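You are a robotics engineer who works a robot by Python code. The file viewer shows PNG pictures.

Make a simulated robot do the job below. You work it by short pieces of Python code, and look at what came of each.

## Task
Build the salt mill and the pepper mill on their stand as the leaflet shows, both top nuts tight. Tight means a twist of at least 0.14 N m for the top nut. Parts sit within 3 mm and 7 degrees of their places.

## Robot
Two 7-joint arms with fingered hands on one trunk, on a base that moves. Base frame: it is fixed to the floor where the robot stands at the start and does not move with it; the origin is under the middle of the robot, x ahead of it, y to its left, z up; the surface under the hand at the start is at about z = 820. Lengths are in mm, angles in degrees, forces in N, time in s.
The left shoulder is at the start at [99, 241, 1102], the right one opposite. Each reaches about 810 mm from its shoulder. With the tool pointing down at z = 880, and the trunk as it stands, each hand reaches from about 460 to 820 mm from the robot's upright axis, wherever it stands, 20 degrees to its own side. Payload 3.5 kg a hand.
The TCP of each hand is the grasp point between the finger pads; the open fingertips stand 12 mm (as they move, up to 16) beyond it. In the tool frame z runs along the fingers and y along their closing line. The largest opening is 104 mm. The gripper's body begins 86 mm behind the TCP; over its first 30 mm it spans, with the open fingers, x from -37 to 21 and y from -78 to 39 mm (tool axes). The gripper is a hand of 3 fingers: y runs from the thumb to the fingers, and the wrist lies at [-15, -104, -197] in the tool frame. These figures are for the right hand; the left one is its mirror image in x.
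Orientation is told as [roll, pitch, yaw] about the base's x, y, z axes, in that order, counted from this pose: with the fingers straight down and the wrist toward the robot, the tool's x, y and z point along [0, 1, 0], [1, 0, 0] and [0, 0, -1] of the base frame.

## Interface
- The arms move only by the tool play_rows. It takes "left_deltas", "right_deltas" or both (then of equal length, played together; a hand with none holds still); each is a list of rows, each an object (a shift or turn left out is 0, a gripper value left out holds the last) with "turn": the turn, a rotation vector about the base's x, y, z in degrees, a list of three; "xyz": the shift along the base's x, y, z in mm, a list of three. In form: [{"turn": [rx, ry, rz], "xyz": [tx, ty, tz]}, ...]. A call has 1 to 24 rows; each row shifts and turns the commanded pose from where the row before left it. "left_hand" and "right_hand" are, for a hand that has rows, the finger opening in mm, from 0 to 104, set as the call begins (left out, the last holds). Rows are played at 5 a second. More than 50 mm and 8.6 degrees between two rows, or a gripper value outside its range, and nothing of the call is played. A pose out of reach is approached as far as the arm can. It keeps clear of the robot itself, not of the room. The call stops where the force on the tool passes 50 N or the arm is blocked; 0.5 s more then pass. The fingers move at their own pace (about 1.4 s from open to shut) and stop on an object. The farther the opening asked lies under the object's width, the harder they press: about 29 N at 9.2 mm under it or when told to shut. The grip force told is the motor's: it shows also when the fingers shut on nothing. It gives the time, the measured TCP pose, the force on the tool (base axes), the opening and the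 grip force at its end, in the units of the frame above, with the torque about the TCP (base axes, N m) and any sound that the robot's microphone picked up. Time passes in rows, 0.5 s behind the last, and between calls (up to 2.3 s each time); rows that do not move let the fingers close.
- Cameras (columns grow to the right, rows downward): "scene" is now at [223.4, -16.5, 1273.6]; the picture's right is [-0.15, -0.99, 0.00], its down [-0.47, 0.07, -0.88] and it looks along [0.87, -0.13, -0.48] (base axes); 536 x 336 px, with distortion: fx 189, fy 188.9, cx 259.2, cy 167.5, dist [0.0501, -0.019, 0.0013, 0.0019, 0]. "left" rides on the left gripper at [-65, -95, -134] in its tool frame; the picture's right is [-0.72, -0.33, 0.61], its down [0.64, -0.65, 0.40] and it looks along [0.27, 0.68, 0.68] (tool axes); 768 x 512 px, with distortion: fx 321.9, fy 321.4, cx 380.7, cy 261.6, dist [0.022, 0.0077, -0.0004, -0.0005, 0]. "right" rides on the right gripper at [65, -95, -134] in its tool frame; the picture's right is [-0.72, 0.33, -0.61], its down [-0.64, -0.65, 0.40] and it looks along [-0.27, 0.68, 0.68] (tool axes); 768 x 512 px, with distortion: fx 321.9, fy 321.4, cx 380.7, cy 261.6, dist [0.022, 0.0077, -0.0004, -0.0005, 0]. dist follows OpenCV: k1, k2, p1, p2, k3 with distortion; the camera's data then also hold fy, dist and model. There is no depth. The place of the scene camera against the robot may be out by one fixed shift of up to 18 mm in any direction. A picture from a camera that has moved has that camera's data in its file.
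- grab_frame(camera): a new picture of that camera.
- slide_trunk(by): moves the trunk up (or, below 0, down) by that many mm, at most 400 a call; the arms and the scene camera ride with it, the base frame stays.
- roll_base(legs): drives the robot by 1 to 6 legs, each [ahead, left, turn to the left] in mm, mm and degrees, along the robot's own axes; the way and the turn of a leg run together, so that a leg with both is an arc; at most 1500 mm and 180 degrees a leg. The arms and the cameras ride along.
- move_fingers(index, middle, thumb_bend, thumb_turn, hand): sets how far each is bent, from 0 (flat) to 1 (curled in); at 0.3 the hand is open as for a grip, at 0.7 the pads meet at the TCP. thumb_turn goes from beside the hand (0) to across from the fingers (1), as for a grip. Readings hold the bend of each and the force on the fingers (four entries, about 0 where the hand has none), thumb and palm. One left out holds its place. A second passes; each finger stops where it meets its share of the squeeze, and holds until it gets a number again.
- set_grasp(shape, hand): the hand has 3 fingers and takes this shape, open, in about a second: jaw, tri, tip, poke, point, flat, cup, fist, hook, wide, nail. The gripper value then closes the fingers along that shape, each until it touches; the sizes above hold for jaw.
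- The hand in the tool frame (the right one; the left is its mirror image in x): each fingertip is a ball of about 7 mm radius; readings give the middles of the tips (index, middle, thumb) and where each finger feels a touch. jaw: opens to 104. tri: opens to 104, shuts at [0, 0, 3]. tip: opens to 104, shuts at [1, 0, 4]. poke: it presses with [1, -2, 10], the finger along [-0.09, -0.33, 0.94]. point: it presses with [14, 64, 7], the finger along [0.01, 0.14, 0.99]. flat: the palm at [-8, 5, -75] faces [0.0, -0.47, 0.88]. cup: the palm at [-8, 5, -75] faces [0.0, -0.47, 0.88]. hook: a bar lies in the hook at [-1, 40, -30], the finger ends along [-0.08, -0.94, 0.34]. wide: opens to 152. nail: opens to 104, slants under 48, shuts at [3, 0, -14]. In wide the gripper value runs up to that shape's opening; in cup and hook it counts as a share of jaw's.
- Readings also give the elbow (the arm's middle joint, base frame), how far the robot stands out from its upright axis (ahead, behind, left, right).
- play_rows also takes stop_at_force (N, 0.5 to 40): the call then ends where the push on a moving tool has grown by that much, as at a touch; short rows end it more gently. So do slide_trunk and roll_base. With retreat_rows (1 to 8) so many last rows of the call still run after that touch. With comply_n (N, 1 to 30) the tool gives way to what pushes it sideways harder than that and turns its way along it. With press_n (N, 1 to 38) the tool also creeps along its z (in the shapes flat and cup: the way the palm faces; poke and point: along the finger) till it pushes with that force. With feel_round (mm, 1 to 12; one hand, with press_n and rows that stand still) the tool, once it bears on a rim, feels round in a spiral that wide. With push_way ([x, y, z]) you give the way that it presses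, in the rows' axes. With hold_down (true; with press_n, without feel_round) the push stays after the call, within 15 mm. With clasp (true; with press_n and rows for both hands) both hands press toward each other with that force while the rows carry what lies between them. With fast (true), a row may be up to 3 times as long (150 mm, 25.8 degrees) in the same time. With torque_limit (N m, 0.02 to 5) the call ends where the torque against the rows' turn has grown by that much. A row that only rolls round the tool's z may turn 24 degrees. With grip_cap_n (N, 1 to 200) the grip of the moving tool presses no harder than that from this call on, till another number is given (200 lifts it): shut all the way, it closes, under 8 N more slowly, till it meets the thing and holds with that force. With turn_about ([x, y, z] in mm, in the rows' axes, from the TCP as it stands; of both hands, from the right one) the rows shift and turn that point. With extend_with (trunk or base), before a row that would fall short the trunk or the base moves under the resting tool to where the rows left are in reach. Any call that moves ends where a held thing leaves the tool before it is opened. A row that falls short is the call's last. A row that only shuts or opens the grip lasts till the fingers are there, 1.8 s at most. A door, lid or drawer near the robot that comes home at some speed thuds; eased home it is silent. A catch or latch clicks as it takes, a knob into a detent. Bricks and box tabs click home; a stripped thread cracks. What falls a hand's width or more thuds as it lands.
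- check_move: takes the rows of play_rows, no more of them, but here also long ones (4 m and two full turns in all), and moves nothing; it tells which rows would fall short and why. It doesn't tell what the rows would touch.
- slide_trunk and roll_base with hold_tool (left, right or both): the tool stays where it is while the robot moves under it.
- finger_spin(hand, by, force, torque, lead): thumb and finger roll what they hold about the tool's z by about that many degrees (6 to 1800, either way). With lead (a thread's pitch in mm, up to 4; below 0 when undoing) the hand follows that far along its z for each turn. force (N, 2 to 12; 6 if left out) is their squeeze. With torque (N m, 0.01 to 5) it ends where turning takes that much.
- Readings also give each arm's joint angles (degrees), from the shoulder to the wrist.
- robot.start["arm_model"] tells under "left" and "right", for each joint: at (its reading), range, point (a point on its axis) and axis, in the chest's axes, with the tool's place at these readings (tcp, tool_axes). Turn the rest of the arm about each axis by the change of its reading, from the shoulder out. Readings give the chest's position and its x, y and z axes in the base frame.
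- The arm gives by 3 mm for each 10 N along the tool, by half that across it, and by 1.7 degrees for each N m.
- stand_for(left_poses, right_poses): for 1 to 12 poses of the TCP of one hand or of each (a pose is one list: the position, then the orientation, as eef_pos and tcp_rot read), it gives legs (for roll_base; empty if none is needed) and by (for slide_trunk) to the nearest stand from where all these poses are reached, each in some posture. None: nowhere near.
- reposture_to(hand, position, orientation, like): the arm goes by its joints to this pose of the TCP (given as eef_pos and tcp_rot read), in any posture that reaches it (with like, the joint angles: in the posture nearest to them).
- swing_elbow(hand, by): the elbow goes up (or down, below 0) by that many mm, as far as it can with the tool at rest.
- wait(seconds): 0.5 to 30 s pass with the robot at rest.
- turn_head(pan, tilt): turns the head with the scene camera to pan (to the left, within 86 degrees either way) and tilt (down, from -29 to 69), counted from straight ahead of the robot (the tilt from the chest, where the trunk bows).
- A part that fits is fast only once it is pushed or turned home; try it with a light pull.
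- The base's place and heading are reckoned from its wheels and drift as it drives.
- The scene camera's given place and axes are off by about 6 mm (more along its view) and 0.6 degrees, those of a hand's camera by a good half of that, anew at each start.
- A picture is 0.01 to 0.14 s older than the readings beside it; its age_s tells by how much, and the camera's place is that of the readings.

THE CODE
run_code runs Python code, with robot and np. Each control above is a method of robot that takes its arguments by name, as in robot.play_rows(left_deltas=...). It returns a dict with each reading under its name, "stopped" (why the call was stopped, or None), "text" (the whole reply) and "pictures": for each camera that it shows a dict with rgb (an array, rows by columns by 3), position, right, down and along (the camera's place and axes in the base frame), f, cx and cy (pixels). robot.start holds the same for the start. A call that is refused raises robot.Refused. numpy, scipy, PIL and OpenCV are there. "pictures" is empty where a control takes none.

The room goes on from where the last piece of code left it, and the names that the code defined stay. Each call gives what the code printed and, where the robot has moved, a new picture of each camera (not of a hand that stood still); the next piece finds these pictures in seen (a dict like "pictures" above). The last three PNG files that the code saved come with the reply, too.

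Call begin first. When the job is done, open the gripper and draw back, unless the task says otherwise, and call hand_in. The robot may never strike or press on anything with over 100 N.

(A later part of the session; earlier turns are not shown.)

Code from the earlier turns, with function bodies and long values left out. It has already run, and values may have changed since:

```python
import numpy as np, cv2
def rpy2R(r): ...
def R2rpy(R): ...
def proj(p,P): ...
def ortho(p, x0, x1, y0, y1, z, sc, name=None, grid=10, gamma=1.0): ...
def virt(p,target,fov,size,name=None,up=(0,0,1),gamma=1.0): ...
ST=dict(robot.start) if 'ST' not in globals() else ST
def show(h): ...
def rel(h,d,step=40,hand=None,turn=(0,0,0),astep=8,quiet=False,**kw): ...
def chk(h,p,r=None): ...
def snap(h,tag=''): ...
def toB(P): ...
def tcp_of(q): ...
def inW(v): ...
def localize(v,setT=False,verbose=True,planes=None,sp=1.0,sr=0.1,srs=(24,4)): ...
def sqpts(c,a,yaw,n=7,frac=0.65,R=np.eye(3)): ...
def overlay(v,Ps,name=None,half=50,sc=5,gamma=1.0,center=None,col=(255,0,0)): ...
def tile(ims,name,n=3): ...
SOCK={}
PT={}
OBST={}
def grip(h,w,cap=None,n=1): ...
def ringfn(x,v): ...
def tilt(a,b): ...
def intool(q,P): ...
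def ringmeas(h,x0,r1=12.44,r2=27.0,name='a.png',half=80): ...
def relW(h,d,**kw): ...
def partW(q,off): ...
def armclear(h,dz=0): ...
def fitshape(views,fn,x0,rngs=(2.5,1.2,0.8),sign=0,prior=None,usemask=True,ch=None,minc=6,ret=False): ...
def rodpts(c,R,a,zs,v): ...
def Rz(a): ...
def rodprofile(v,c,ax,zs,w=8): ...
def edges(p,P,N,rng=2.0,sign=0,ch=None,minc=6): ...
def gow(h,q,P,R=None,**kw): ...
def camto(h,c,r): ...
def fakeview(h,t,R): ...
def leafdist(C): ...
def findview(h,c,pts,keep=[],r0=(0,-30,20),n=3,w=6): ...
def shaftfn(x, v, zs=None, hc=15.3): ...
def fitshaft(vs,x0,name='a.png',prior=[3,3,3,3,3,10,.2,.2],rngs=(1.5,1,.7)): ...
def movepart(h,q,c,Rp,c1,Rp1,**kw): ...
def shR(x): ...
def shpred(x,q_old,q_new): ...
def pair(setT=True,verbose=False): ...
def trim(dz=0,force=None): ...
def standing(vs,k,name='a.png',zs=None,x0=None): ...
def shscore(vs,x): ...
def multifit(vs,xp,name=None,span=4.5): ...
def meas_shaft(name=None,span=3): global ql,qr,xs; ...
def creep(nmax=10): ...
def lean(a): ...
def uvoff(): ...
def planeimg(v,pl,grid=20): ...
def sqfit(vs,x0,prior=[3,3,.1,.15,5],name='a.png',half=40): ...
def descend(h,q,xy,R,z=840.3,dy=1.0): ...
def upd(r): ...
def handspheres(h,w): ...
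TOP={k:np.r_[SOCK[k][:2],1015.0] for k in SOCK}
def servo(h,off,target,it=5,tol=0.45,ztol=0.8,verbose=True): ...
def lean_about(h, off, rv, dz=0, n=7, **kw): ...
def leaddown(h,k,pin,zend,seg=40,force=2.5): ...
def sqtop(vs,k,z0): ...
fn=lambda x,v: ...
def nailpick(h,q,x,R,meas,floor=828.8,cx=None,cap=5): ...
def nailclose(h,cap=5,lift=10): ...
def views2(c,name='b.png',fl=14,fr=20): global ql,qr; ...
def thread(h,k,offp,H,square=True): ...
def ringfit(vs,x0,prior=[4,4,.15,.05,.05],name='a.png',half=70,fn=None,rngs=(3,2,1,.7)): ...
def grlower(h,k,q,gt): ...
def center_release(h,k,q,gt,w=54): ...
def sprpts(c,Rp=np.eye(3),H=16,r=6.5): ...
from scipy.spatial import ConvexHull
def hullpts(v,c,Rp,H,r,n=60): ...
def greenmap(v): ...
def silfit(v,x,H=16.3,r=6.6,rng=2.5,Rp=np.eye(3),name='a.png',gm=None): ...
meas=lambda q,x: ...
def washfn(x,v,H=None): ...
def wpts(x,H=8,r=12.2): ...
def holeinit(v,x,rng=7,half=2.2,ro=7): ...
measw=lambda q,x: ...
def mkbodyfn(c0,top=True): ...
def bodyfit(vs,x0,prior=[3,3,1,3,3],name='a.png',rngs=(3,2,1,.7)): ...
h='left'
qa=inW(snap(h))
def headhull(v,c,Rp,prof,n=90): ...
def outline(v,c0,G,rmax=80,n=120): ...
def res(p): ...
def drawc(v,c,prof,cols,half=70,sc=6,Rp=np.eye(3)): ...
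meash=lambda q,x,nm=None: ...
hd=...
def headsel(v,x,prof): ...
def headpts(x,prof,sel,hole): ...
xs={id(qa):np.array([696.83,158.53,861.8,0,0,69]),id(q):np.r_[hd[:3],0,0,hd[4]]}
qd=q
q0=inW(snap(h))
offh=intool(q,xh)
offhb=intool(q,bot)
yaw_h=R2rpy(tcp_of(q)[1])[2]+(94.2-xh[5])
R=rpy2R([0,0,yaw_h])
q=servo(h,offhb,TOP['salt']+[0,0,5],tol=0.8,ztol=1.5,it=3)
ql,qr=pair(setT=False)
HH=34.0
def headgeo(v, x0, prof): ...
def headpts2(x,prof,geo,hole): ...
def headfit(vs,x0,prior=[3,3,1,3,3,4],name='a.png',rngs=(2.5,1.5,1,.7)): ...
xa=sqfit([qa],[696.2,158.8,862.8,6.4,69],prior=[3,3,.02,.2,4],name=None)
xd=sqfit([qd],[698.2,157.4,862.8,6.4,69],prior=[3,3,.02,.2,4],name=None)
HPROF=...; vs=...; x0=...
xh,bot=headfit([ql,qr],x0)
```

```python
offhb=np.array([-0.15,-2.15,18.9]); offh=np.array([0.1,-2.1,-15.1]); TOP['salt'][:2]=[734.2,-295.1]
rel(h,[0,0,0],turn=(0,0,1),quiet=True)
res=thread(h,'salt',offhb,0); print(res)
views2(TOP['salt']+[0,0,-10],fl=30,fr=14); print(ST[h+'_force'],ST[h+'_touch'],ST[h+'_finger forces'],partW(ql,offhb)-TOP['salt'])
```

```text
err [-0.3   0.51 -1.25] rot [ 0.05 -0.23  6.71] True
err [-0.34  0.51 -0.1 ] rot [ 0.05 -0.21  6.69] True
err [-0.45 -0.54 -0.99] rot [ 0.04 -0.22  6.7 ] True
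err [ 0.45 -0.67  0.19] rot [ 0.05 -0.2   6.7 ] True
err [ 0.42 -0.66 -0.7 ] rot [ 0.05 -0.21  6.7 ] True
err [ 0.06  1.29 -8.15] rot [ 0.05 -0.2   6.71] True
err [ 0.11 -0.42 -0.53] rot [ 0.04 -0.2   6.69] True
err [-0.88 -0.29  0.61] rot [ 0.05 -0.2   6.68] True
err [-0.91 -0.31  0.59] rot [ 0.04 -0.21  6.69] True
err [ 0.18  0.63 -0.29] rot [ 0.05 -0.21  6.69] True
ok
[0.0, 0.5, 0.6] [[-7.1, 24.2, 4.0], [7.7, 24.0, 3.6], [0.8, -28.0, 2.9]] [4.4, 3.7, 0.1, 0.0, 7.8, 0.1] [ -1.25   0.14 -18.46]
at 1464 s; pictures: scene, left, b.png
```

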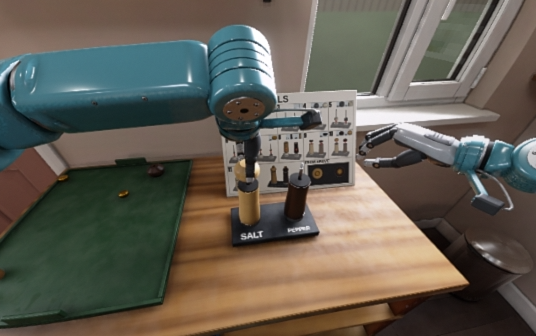

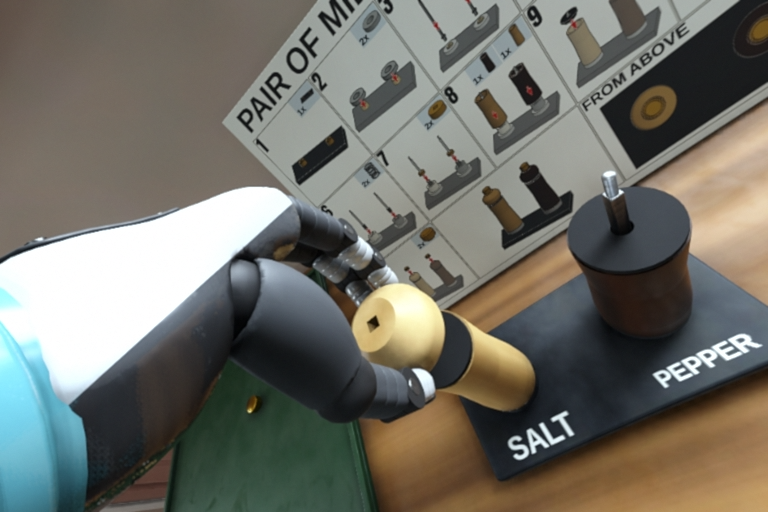

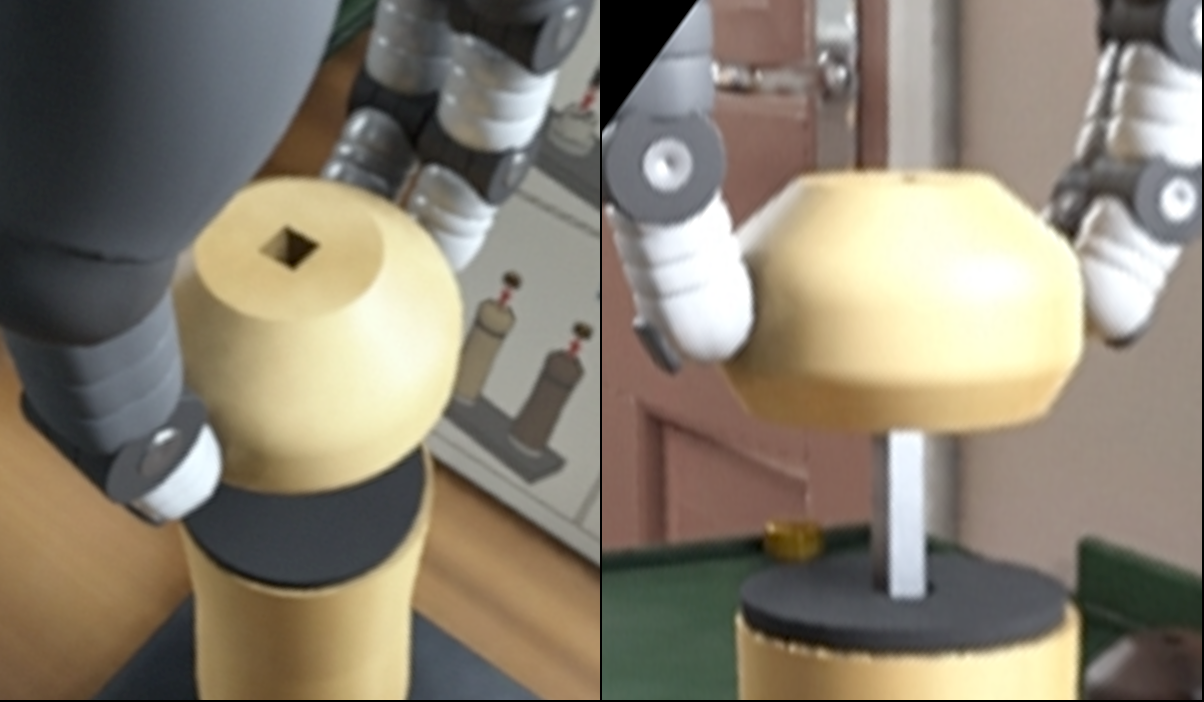

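```python
tg=SOCK['salt'][:2]+[0.1,0.2]
r=relW(h,np.r_[tg,985]-partW(ql,offhb),step=1.5,stop_at_force=2.5,quiet=True)
if not r['stopped']:
    q=localize(snap(h),verbose=False); print(partW(q,offhb),ST[h+'_force'])
    r=relW(h,np.r_[tg,973]-partW(q,offhb),step=1.5,stop_at_force=2.5,quiet=True)
if not r['stopped']:
    q=servo(h,offhb,np.r_[tg,971.5],tol=0.6,it=3)
    r=rel(h,[0,0,-4],step=0.8,stop_at_force=2,quiet=True)
views2(np.r_[tg,985],fl=30,fr=14); print(ST[h+'_force'],ST[h+'_touch'],ST[h+'_finger forces'],partW(ql,offhb)-np.r_[tg,969.7])
```

```text
[ 733.18 -295.28  985.07] [-0.6, 0.7, 0.6]
err [-0.31  0.1  -1.13] rot [ 0.05 -0.2   6.7 ] True
err [-0.23  1.11 -1.  ] rot [ 0.05 -0.2   6.7 ] True
err [-0.32  0.08 -0.83] rot [ 0.05 -0.2   6.7 ] True
STOPPED: stopped in row 5 (left hand): the force on the tool changed 
[-0.3, 0.6, 0.3] [[-6.7, 23.5, 4.3], [8.7, 24.2, 5.2], [-0.2, -27.9, 2.9]] [4.4, 3.3, 0.1, 0.1, 7.3, 0.0] [ 0.2   0.95 -0.16]
at 1473 s; pictures: scene, left, b.png
```

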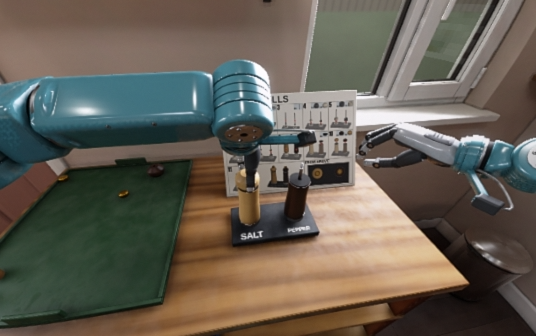

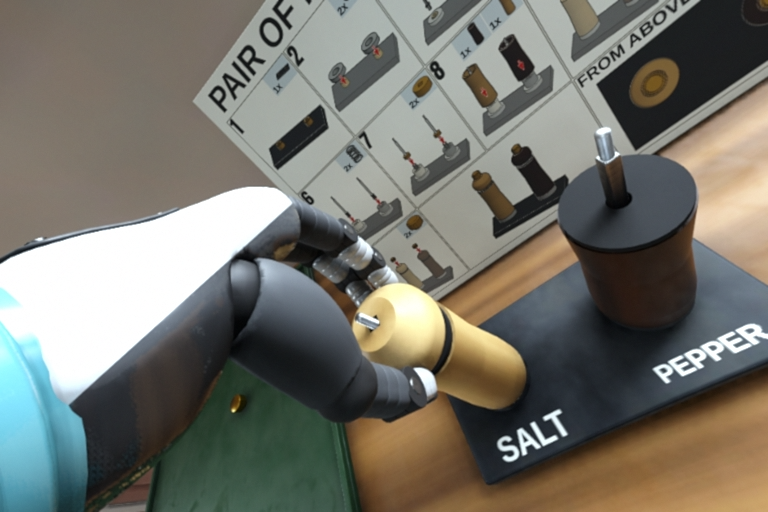

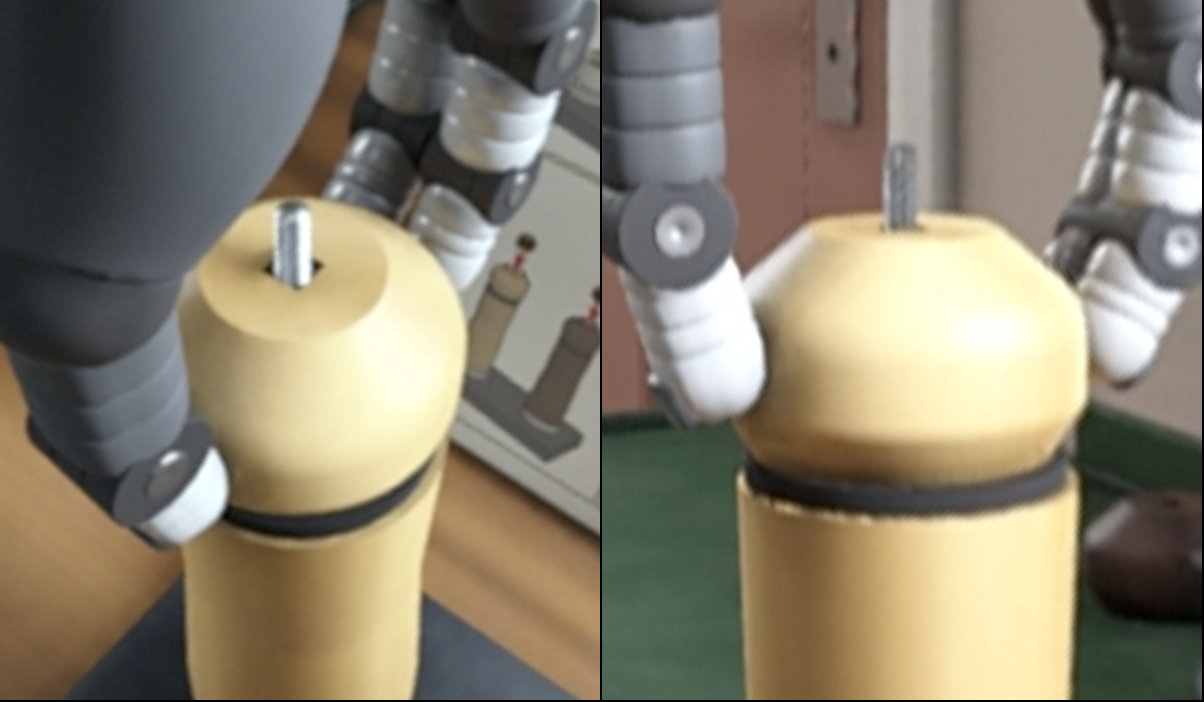

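```python
relW(h,[-0.2,-0.8,0],quiet=True); grip(h,72,n=3)
rel(h,[0,0,25],step=5,stop_at_force=3,quiet=True); rel(h,[0,0,50],step=15,stop_at_force=3,quiet=True)
ql,qr=pair(setT=False); xh,bot=headfit([ql,qr],np.r_[SOCK['salt'][:2],1003.6,0,0,4]); print(xh[:2]-SOCK['salt'][:2]); PT['head_salt']=xh
OBST['stS']=(734,-295.5,27,1004)
q=localize(snap(h),setT=True); gow(h,q,[800,-100,1040],rpy2R([0,0,10]),step=25,astep=4)
for ya in (0,10,20,30): print(ya,str(chk(h,toB([965,20,846]),[0,0,ya]))[:150].replace('\n',' '))
```

```text
grip 73.4 gf 0.0 ff [0.0, 0.1, 0.1, 0.0, 0.0, 0.0] F [0.5, -0.3, -0.7] [[-9.0, 42.3, 4.6], [9.0, 43.1, 3.7], [0.3, -45.3, 3.6]]
head [ 733.81 -295.11 1003.33   -0.63   -1.03    2.49] bot [ 734.42 -295.48  969.34] 0.213 169
[-0.24  0.42]
loc left n 213 med 0.06 d [-0.19 -0.83  0.   -0.04 -0.05 -0.01]
0 every row is in reach left fingertips at the last pose, as now bent (base frame): [[1005.0, 15.0, 841.0], [1005.0, 32.0, 841.0], [917.0, 23.0, 842.0]]
10 every row is in reach left fingertips at the last pose, as now bent (base frame): [[1006.0, 22.0, 841.0], [1003.0, 39.0, 841.0], [918.0, 16.0, 842.0]]
20 every row is in reach left fingertips at the last pose, as now bent (base frame): [[1006.0, 30.0, 841.0], [1000.0, 46.0, 841.0], [920.0, 8.0, 842.0]]
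30 every row is in reach left fingertips at the last pose, as now bent (base frame): [[1004.0, 37.0, 841.0], [995.0, 52.0, 841.0], [923.0, 1.0, 842.0]]
at 1482 s; pictures: scene, left, a.png
```

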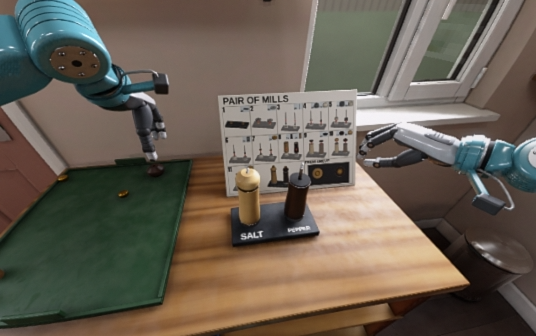

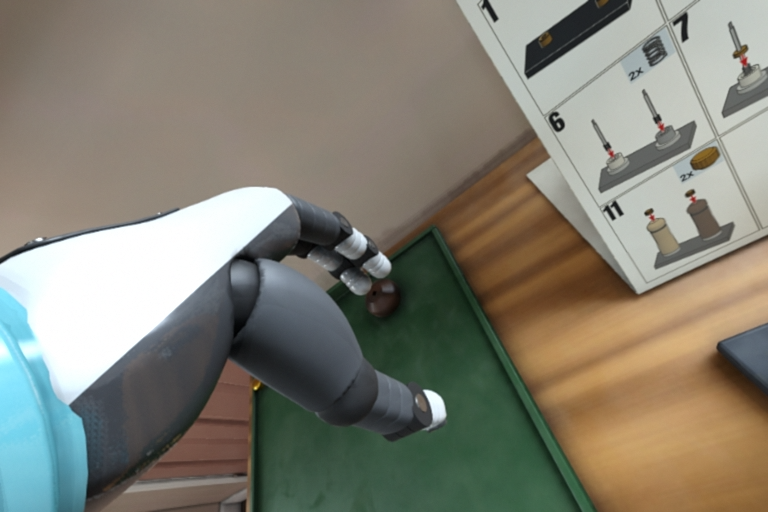

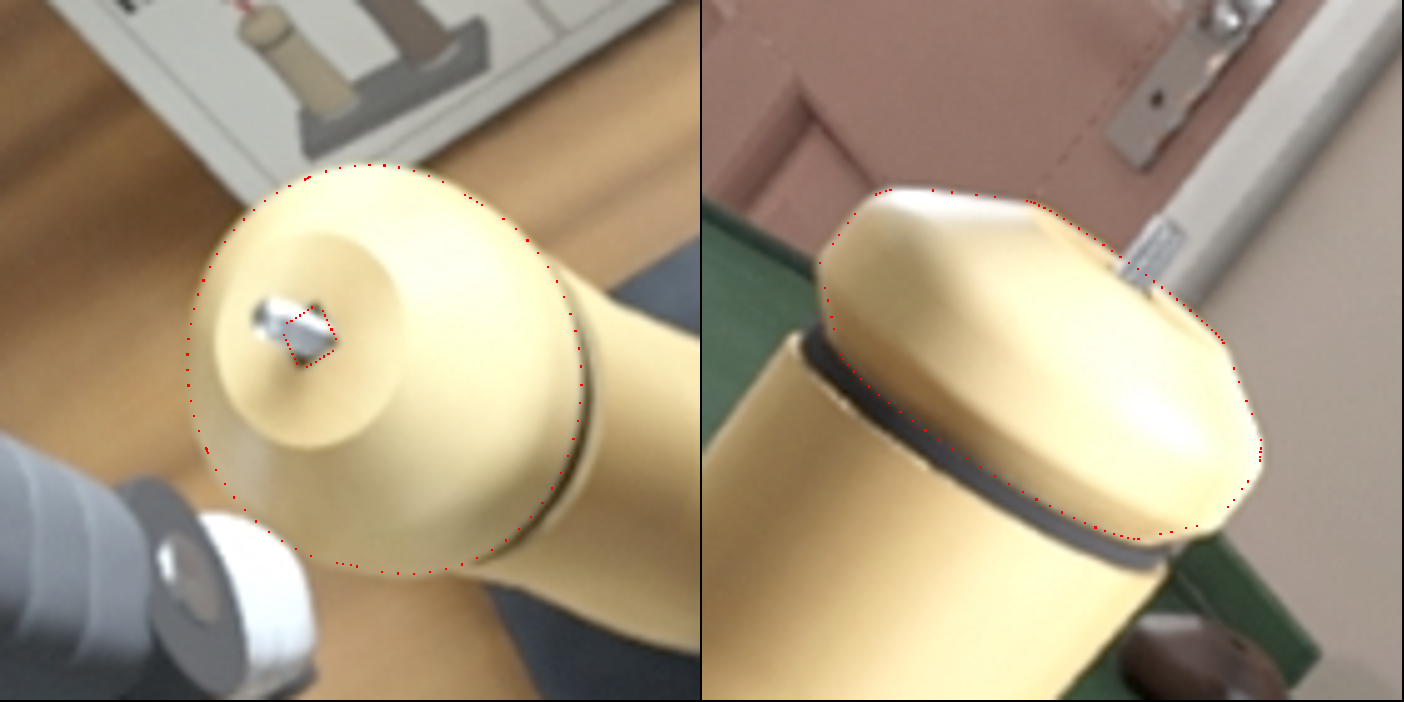

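```python
R=rpy2R([0,0,26]); q=inW(snap(h)); gow(h,q,[900,0,1000],R,step=20,astep=4,hand=69)
q=inW(snap(h)); gow(h,q,[960,20,915],R,step=12,stop_at_force=3); show(h)
q=inW(snap(h)); hd=sqfit([q],holeinit(q,[964.5,19.7,862.8,6.4,54.5],rng=5),prior=[4,4,.1,.1,4],name='c.png')
xh,bot=headfit([q],np.r_[hd[:3],0,0,hd[4]],prior=[3,3,.1,.2,.2,4]); print(armclear(h))
ortho(q,930,1070,-50,110,842,4,name='b.png',grid=10,gamma=0.7)
```

```text
left t 1489.8 pos [959.5, 25.1, 913.9] rot [0.0, 0.0, 26.3] F [0.0, 0.6, 0.2] T [0.07, 0.03, 0.04] w 70.1 gf 0.1 J [99.5, 25.1, -86.1, 46.3, 57.7, -66.3, 52.9]
sq [964.32  17.95 862.8    6.38  53.63] 0.053 28
head [964.23  17.93 862.83   0.01   0.37  53.76] bot [964.01  17.94 828.84] 0.25 107
([(212, 'headD'), (227, 'nutA')], array([ 590.1 ,   60.72, 1110.62]))
at 1490 s; pictures: scene, left, c.png, a.png, b.png
```

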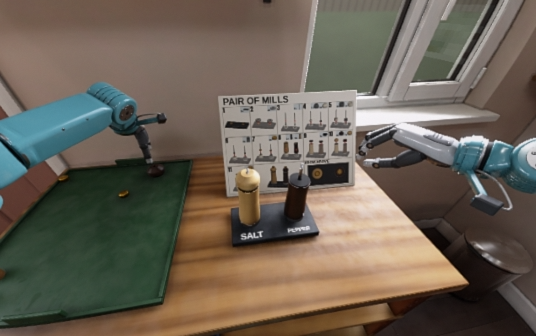

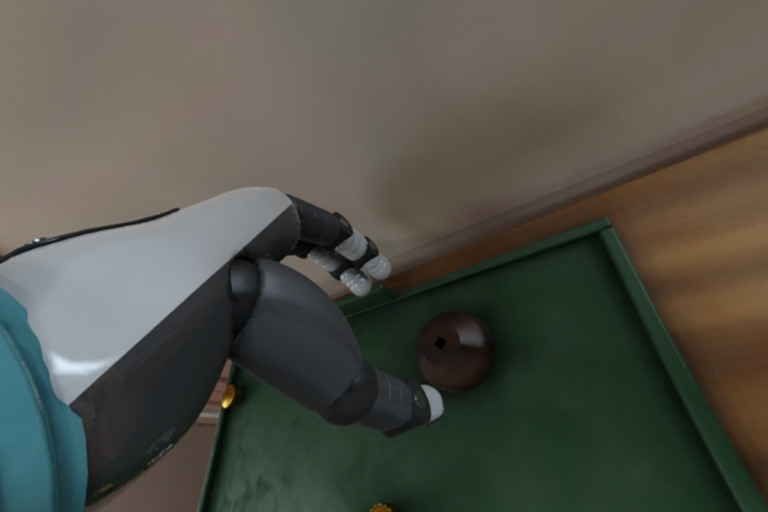

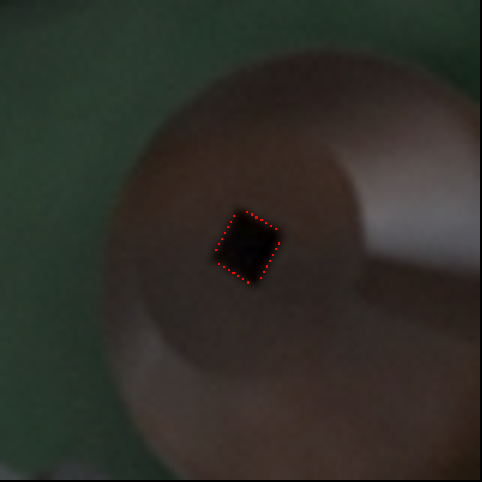

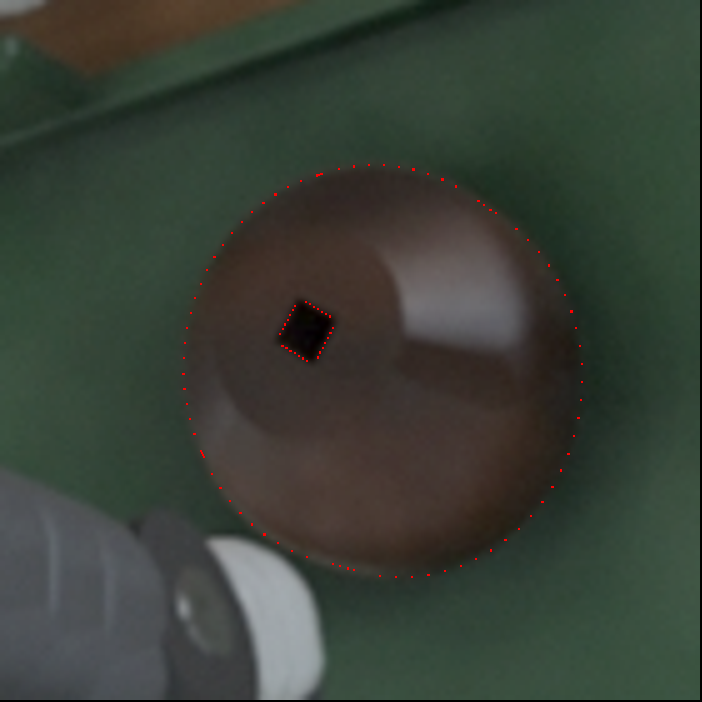

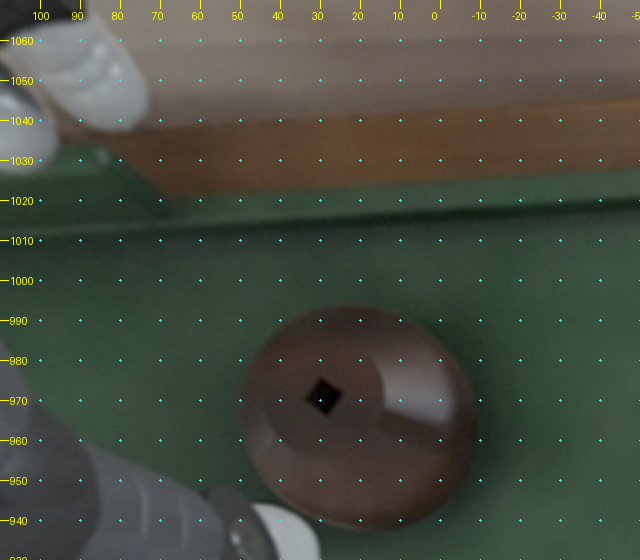

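```python
gow(h,q,np.r_[hd[:2],874]+1.5*R[:,1],R,step=6,stop_at_force=2.5); q=inW(snap(h)); hd=meash(q,hd); print(intool(q,hd))
r=gow(h,q,np.r_[hd[:2],847.3]+1.5*R[:,1],R,step=4,stop_at_force=2.5)
for i in range(3):
    q=inW(snap(h)); hd=meash(q,hd); t=intool(q,hd)-[0,-1.8,-15.5]; print(t)
    if abs(t[0])<0.8 and abs(t[1])<1.2 and abs(t[2])<1.3: break
    if i<2: relW(h,0.8*R@t,quiet=True)
show(h); print(ST[h+'_finger forces'])
if np.abs(t).max()<2 and max(ST[h+'_finger forces'])<0.6:
    grip(h,0,cap=8,n=4); print(ST.get(h+'_touch'))
    q0=inW(snap(h)); xh,bot=headfit([q0],np.r_[holeinit(q0,hd,rng=2.1)[:3],0,0,hd[4]],name=None); offh=intool(q0,xh)
    rel(h,[0,0,20],step=4,quiet=True); print(ST[h+'_grip_width'],ST[h+'_finger forces'],ST.get(h+'_touch'))
    q=inW(snap(h)); xh,bot=headfit([q],np.r_[partW(q,offh),xh[3:]]); print(offh,intool(q,xh),intool(q,bot))
```

```text
sq [964.64  17.7  862.8    6.44  54.69] 0.078 28
[ 0.1   0.04 12.28]
sq [964.83  17.32 862.8    6.4   53.97] 0.058 28
[ 0.48  0.08 -0.19]
left t 1495.2 pos [965.1, 22.7, 846.6] rot [-0.1, 0.3, 26.3] F [1.0, 0.3, -0.1] T [-0.02, -0.02, 0.0] w 70.1 gf 0.1 J [92.8, 21.2, -85.5, 38.5, 55.4, -59.0, 52.6]
[0.1, 0.0, 0.0, 0.0, 0.0, 0.0]
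grip 45.8 gf 7.6 ff [4.0, 4.0, 0.0, 0.1, 7.5, 0.0] F [0.1, 0.9, 0.8] [[-9.9, 29.0, 3.8], [7.9, 28.7, 4.7], [0.9, -34.0, 3.2]]
[[-7.6, 25.7, 3.8], [6.5, 24.6, 4.3], [-1.4, -28.2, 3.4]]
head [964.85  17.52 861.54  -1.94   0.1   55.15] bot [964.79  16.37 827.56] 0.24 89
45.7 [3.8, 4.1, 0.0, 0.1, 7.6, 0.1] [[-6.5, 23.6, 4.9], [7.4, 24.2, 4.0], [-1.7, -27.7, 2.5]]
head [964.29  19.51 881.11  -1.82   0.14  56.45] bot [964.21  18.44 847.13] 0.324 92
[  0.64  -1.68 -14.37] [  0.67  -1.35 -13.87] [-0.2  -1.7  20.12]
at 1500 s; pictures: scene, left, a.png
```

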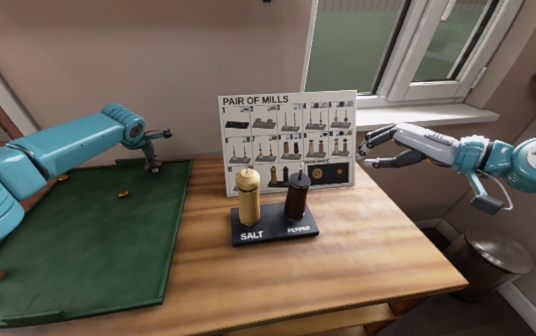

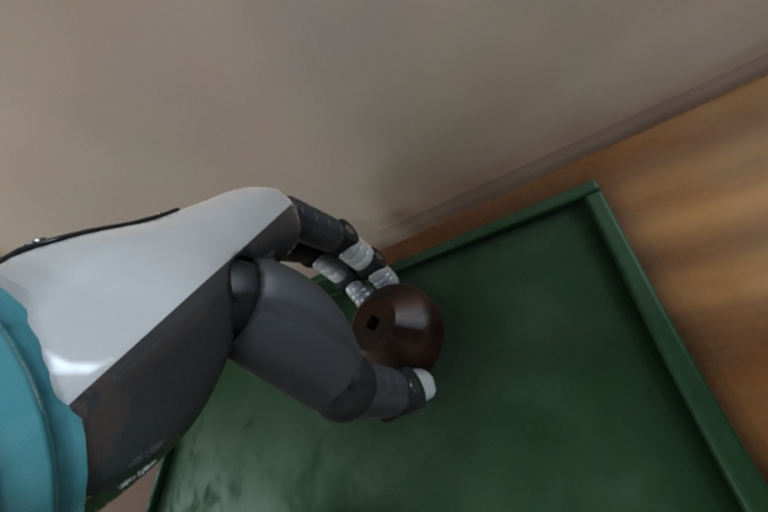

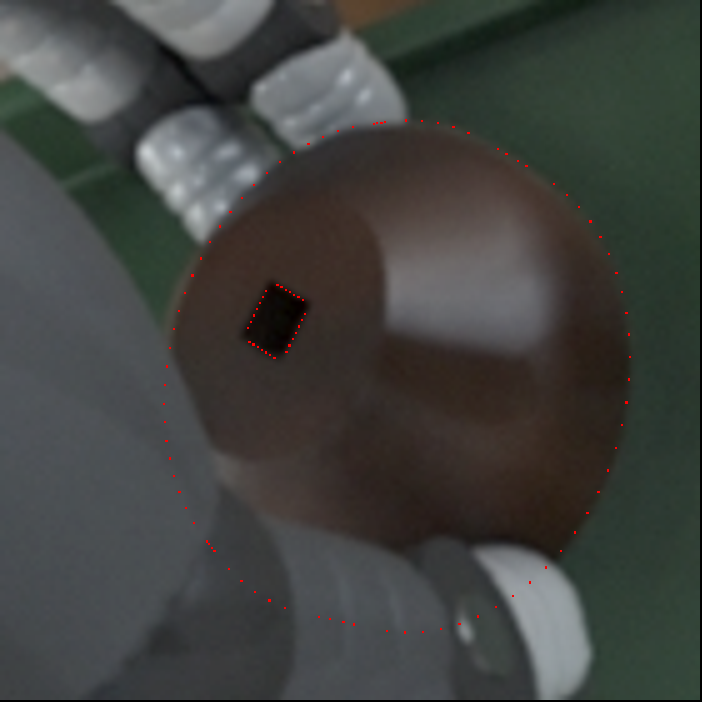

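```python
OBST.pop('headD',None); offh=np.array([0.3,-2.0,-15.2]); offhb=offh+[0,0,34]
hd=sqfit([q],np.r_[partW(q,offh),6.4,55],prior=[3,3,.1,.1,4],name=None); offh=intool(q,hd); offhb=offh+[0,0,34]; print(offh)
yaw_h=R2rpy(tcp_of(q)[1])[2]+(4.2-hd[4]); print(yaw_h)
rel(h,[-25,0,60],step=12,quiet=True); q=inW(snap(h)); gow(h,q,[770,-110,1070],rpy2R([0,0,0]),step=20,astep=4)
R=rpy2R([0,0,yaw_h]); print(str(chk(h,toB([741,-415,1040]),[0,0,yaw_h]))[:60],str(chk(h,toB([741,-415,988]),[0,0,yaw_h]))[:60])
q=localize(snap(h),setT=True); gow(h,q,TOP['pepper']+[0,0,36]-R@offhb,R,step=18,astep=3); show(h)
q=servo(h,offhb,TOP['pepper']+[0,0,5],tol=0.8,ztol=1.5,it=3)
ql,qr=pair(setT=False)
xh,bot=headfit([ql,qr],np.r_[partW(ql,offh),0,0,4]); print(intool(ql,xh),intool(ql,bot),ST[h+'_touch'])
sqfit([ql],np.r_[xh[:3],6.4,4],name=None)
_,tp=standing([ql,qr],'pepper',name=None,zs=np.linspace(120,141,16))
views2(TOP['pepper']+[0,0,8],fl=30,fr=19)
```

```text
sq [963.79  18.54 882.45   6.46  56.02] 0.061 28
[  0.    -2.24 -15.2 ]
-25.9229198278288
every row is in reach
left fingertips at the last pose, as n every row is in reach
left fingertips at the last pose, as n
loc left n 88 med 0.06 d [ 0.63 -0.06 -0.55  0.09 -0.07  0.03]
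left t 1509.6 pos [744.3, -415.6, 1070.6] rot [-0.4, 0.2, -25.6] F [0.5, -0.7, -0.5] T [0.01, -0.01, -0.03] w 45.6 gf 7.8 J [119.4, -4.5, -82.8, 74.6, 75.5, -78.5, 56.0]
err [  0.32   1.75 -32.31] rot [ -0.24   0.1  -26.02] True
err [-1.4  -0.2  -0.13] rot [ -0.25   0.12 -26.01] True
err [-0.35 -0.33  0.08] rot [ -0.24   0.08 -26.01] True
head [ 741.86 -414.46 1053.58   -0.46    0.45    3.68] bot [ 741.59 -414.73 1019.58] 0.215 129
[  0.47  -2.29 -14.87] [ 0.25 -2.36 19.13] [[-5.0, 23.4, 4.4], [6.7, 24.8, 3.3], [0.0, -28.4, 3.3]]
sq [ 741.83 -414.52 1053.58    6.29    3.55] 0.063 28
pepper [ 741.19 -414.86   -0.13    0.13    6.52    5.53] 0.098 64 top [ 741.56 -414.49 1014.19]
at 1514 s; pictures: scene, left, a.png, b.png
```

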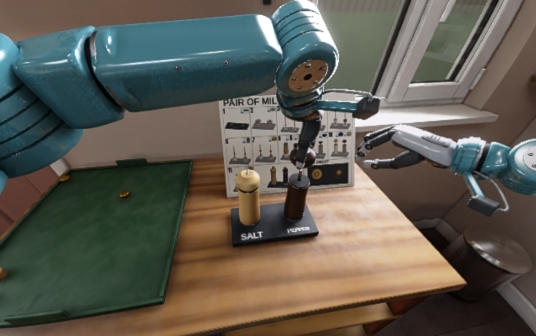

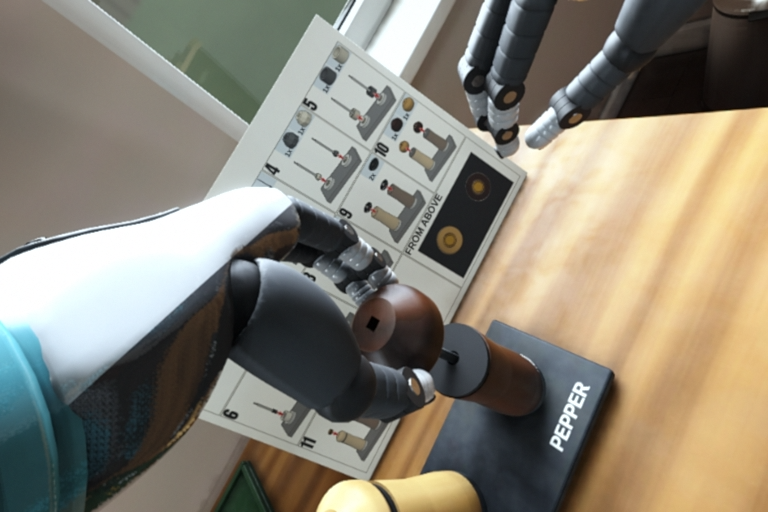

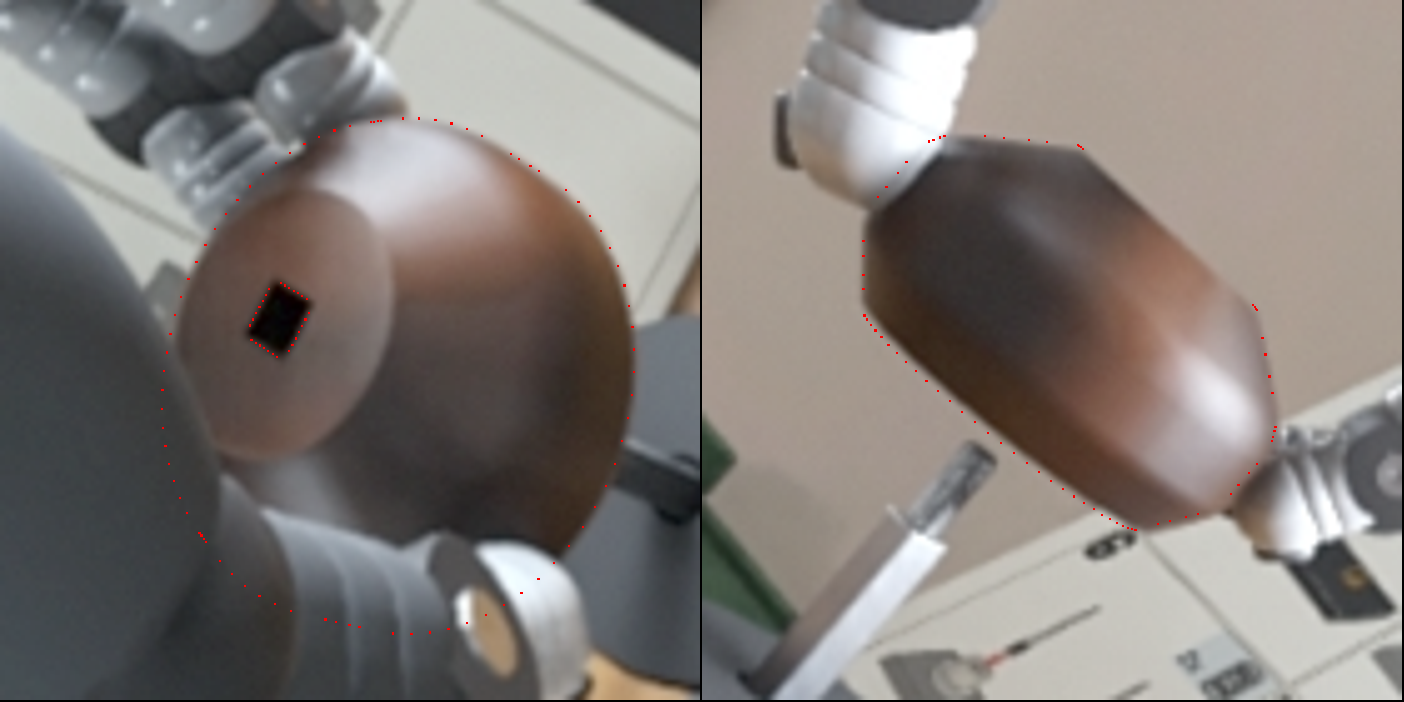

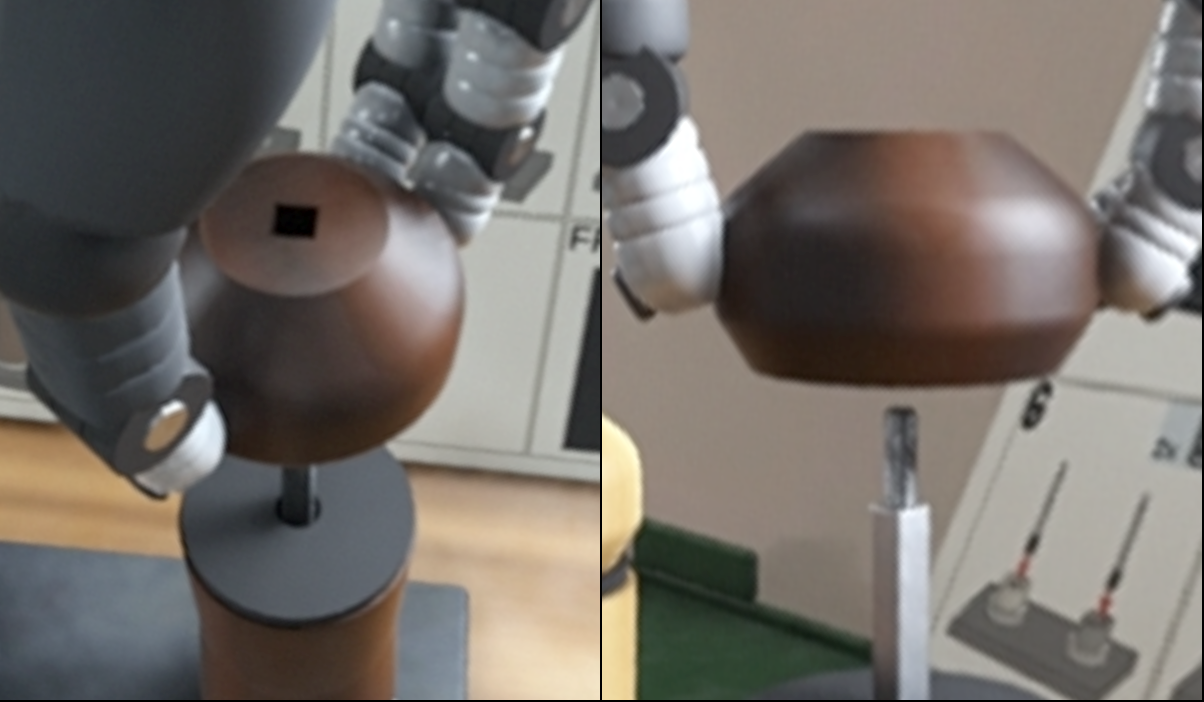

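```python
offhb=np.array([0.5,-1.9,18.9]); offh=offhb-[0,0,34]; TOP['pepper'][:2]=[741.25,-415.15]
rel(h,[0,0,0],turn=(0,0,1),quiet=True)
res=thread(h,'pepper',offhb,0); print(res)
views2(TOP['pepper']+[0,0,-10],fl=30,fr=19); print(ST[h+'_force'],ST[h+'_touch'],ST[h+'_finger forces'],partW(ql,offhb)-TOP['pepper'])
```

```text
err [-0.82 -0.45 -3.41] rot [ -0.24   0.11 -25.18] True
err [-0.12 -0.4   0.91] rot [ -0.24   0.08 -25.18] True
err [0.   0.68 0.04] rot [ -0.24   0.08 -25.19] True
err [ 1.07  0.65 -0.63] rot [ -0.24   0.08 -25.18] True
err [ 0.93 -0.36  0.54] rot [ -0.25   0.09 -25.18] True
err [ 0.49 -0.26 -7.46] rot [ -0.25   0.1  -25.18] True
err [ 0.5  -1.11 -0.82] rot [ -0.24   0.07 -25.17] True
err [-0.47 -0.06  0.29] rot [ -0.24   0.08 -25.19] True
err [ 0.07 -0.02  0.63] rot [ -0.23   0.07 -25.17] True
ok
[0.9, 0.4, -0.5] [[-5.3, 24.4, 4.0], [7.0, 24.3, 5.1], [-1.4, -27.9, 3.1]] [4.3, 4.3, 0.0, 0.1, 8.0, 0.0] [  0.5   -0.29 -19.14]
at 1527 s; pictures: scene, left, b.png
```

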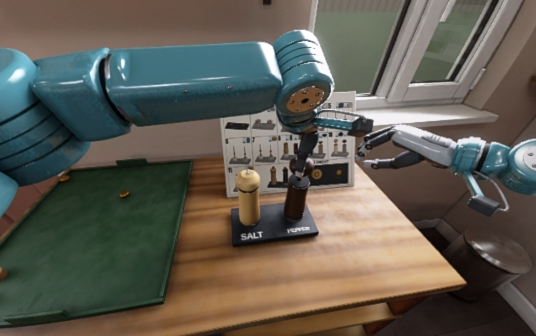

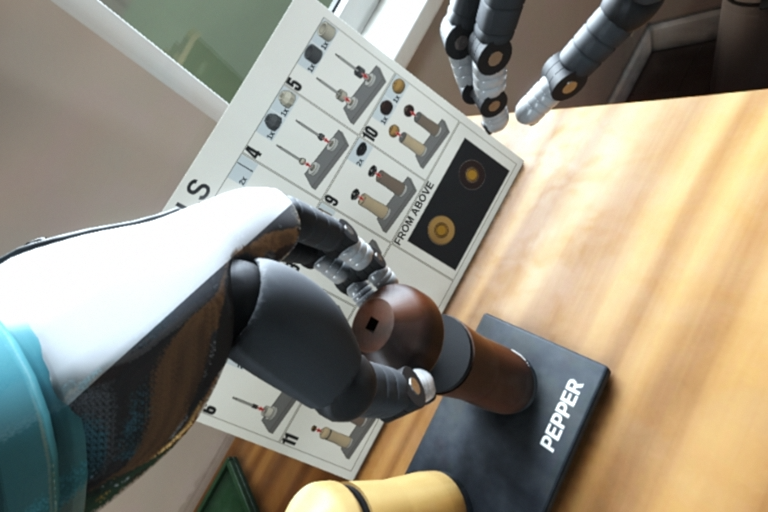

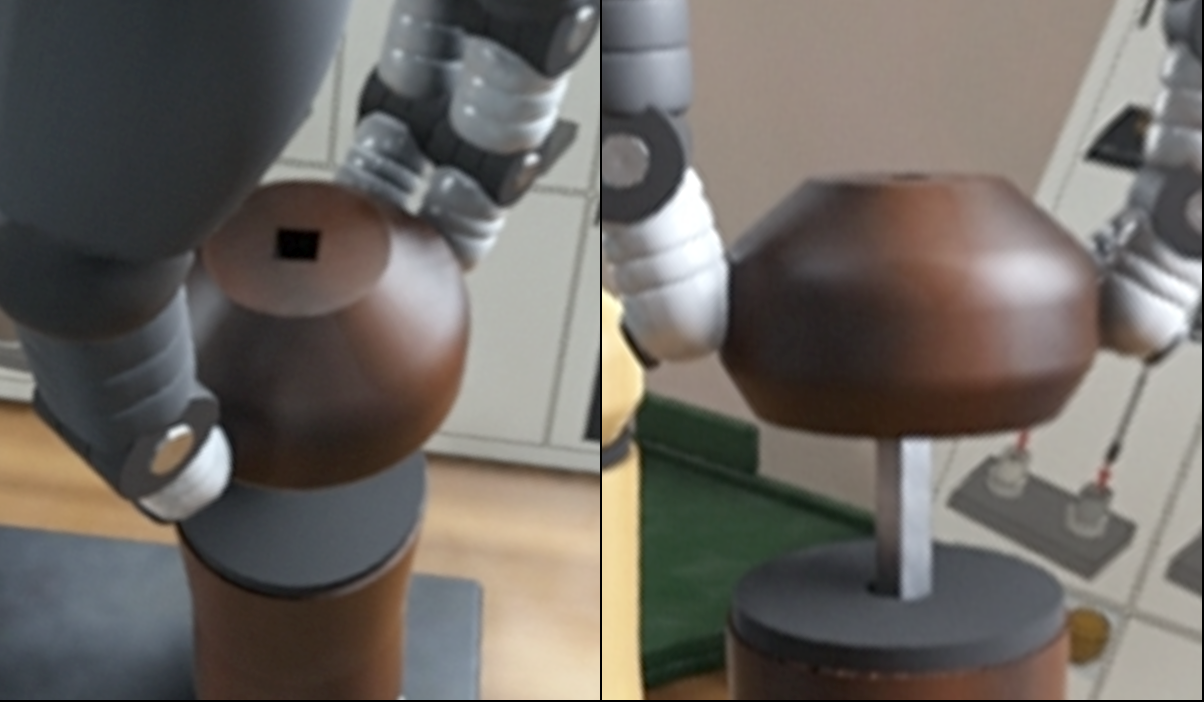

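```python
tg=np.array([741.2,-415.15])
r=relW(h,np.r_[tg,985]-partW(ql,offhb),step=1.5,stop_at_force=2.5,quiet=True)
if not r['stopped']:
    q=localize(snap(h),verbose=False); print(partW(q,offhb),ST[h+'_force'])
    r=relW(h,np.r_[tg,973]-partW(q,offhb),step=1.5,stop_at_force=2.5,quiet=True)
if not r['stopped']:
    q=servo(h,offhb,np.r_[tg,971.5],tol=0.6,it=3)
    r=rel(h,[0,0,-4],step=0.8,stop_at_force=2,quiet=True)
q=localize(snap(h),verbose=False); e=partW(q,offhb)-np.r_[tg,969.7]; print(e,ST[h+'_force'])
if abs(e[2])<1.5:
    grip(h,72,n=3)
    rel(h,[0,0,25],step=5,stop_at_force=3,quiet=True); rel(h,[0,0,55],step=15,stop_at_force=3,quiet=True)
    ql,qr=pair(setT=False); xh,bot=headfit([ql,qr],np.r_[SOCK['pepper'][:2],1003.6,0,0,4]); print(xh[:2]-SOCK['pepper'][:2]); PT['head_pepper']=xh
    OBST['stP']=(741.5,-415.2,27,1004)
    tile([virt(qr,np.r_[SOCK[k][:2],930],f_,(450,800),gamma=0.8)['rgb'] for k,f_ in (('salt',17),('pepper',22))],'b.png',2)
```

```text
[ 740.53 -415.39  984.82] [0.3, -0.2, -0.4]
err [-0.42  0.52 -0.48] rot [ -0.24   0.09 -25.18] True
STOPPED: stopped in row 5 (left hand): the force on the tool changed 
[ 0.51 -0.66 -0.65] [0.1, -0.2, 0.0]
grip 73.7 gf 0.1 ff [0.1, 0.0, 0.0, 0.0, 0.0, 0.0] F [-0.6, -0.1, 0.1] [[-9.6, 43.2, 3.4], [8.0, 43.6, 4.2], [0.6, -44.4, 2.9]]
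head [ 741.56 -414.94 1003.06   -1.07    0.68    2.78] bot [ 741.15 -415.58  969.07] 0.223 161
[0.05 0.27]
at 1540 s; pictures: scene, left, a.png, b.png
```

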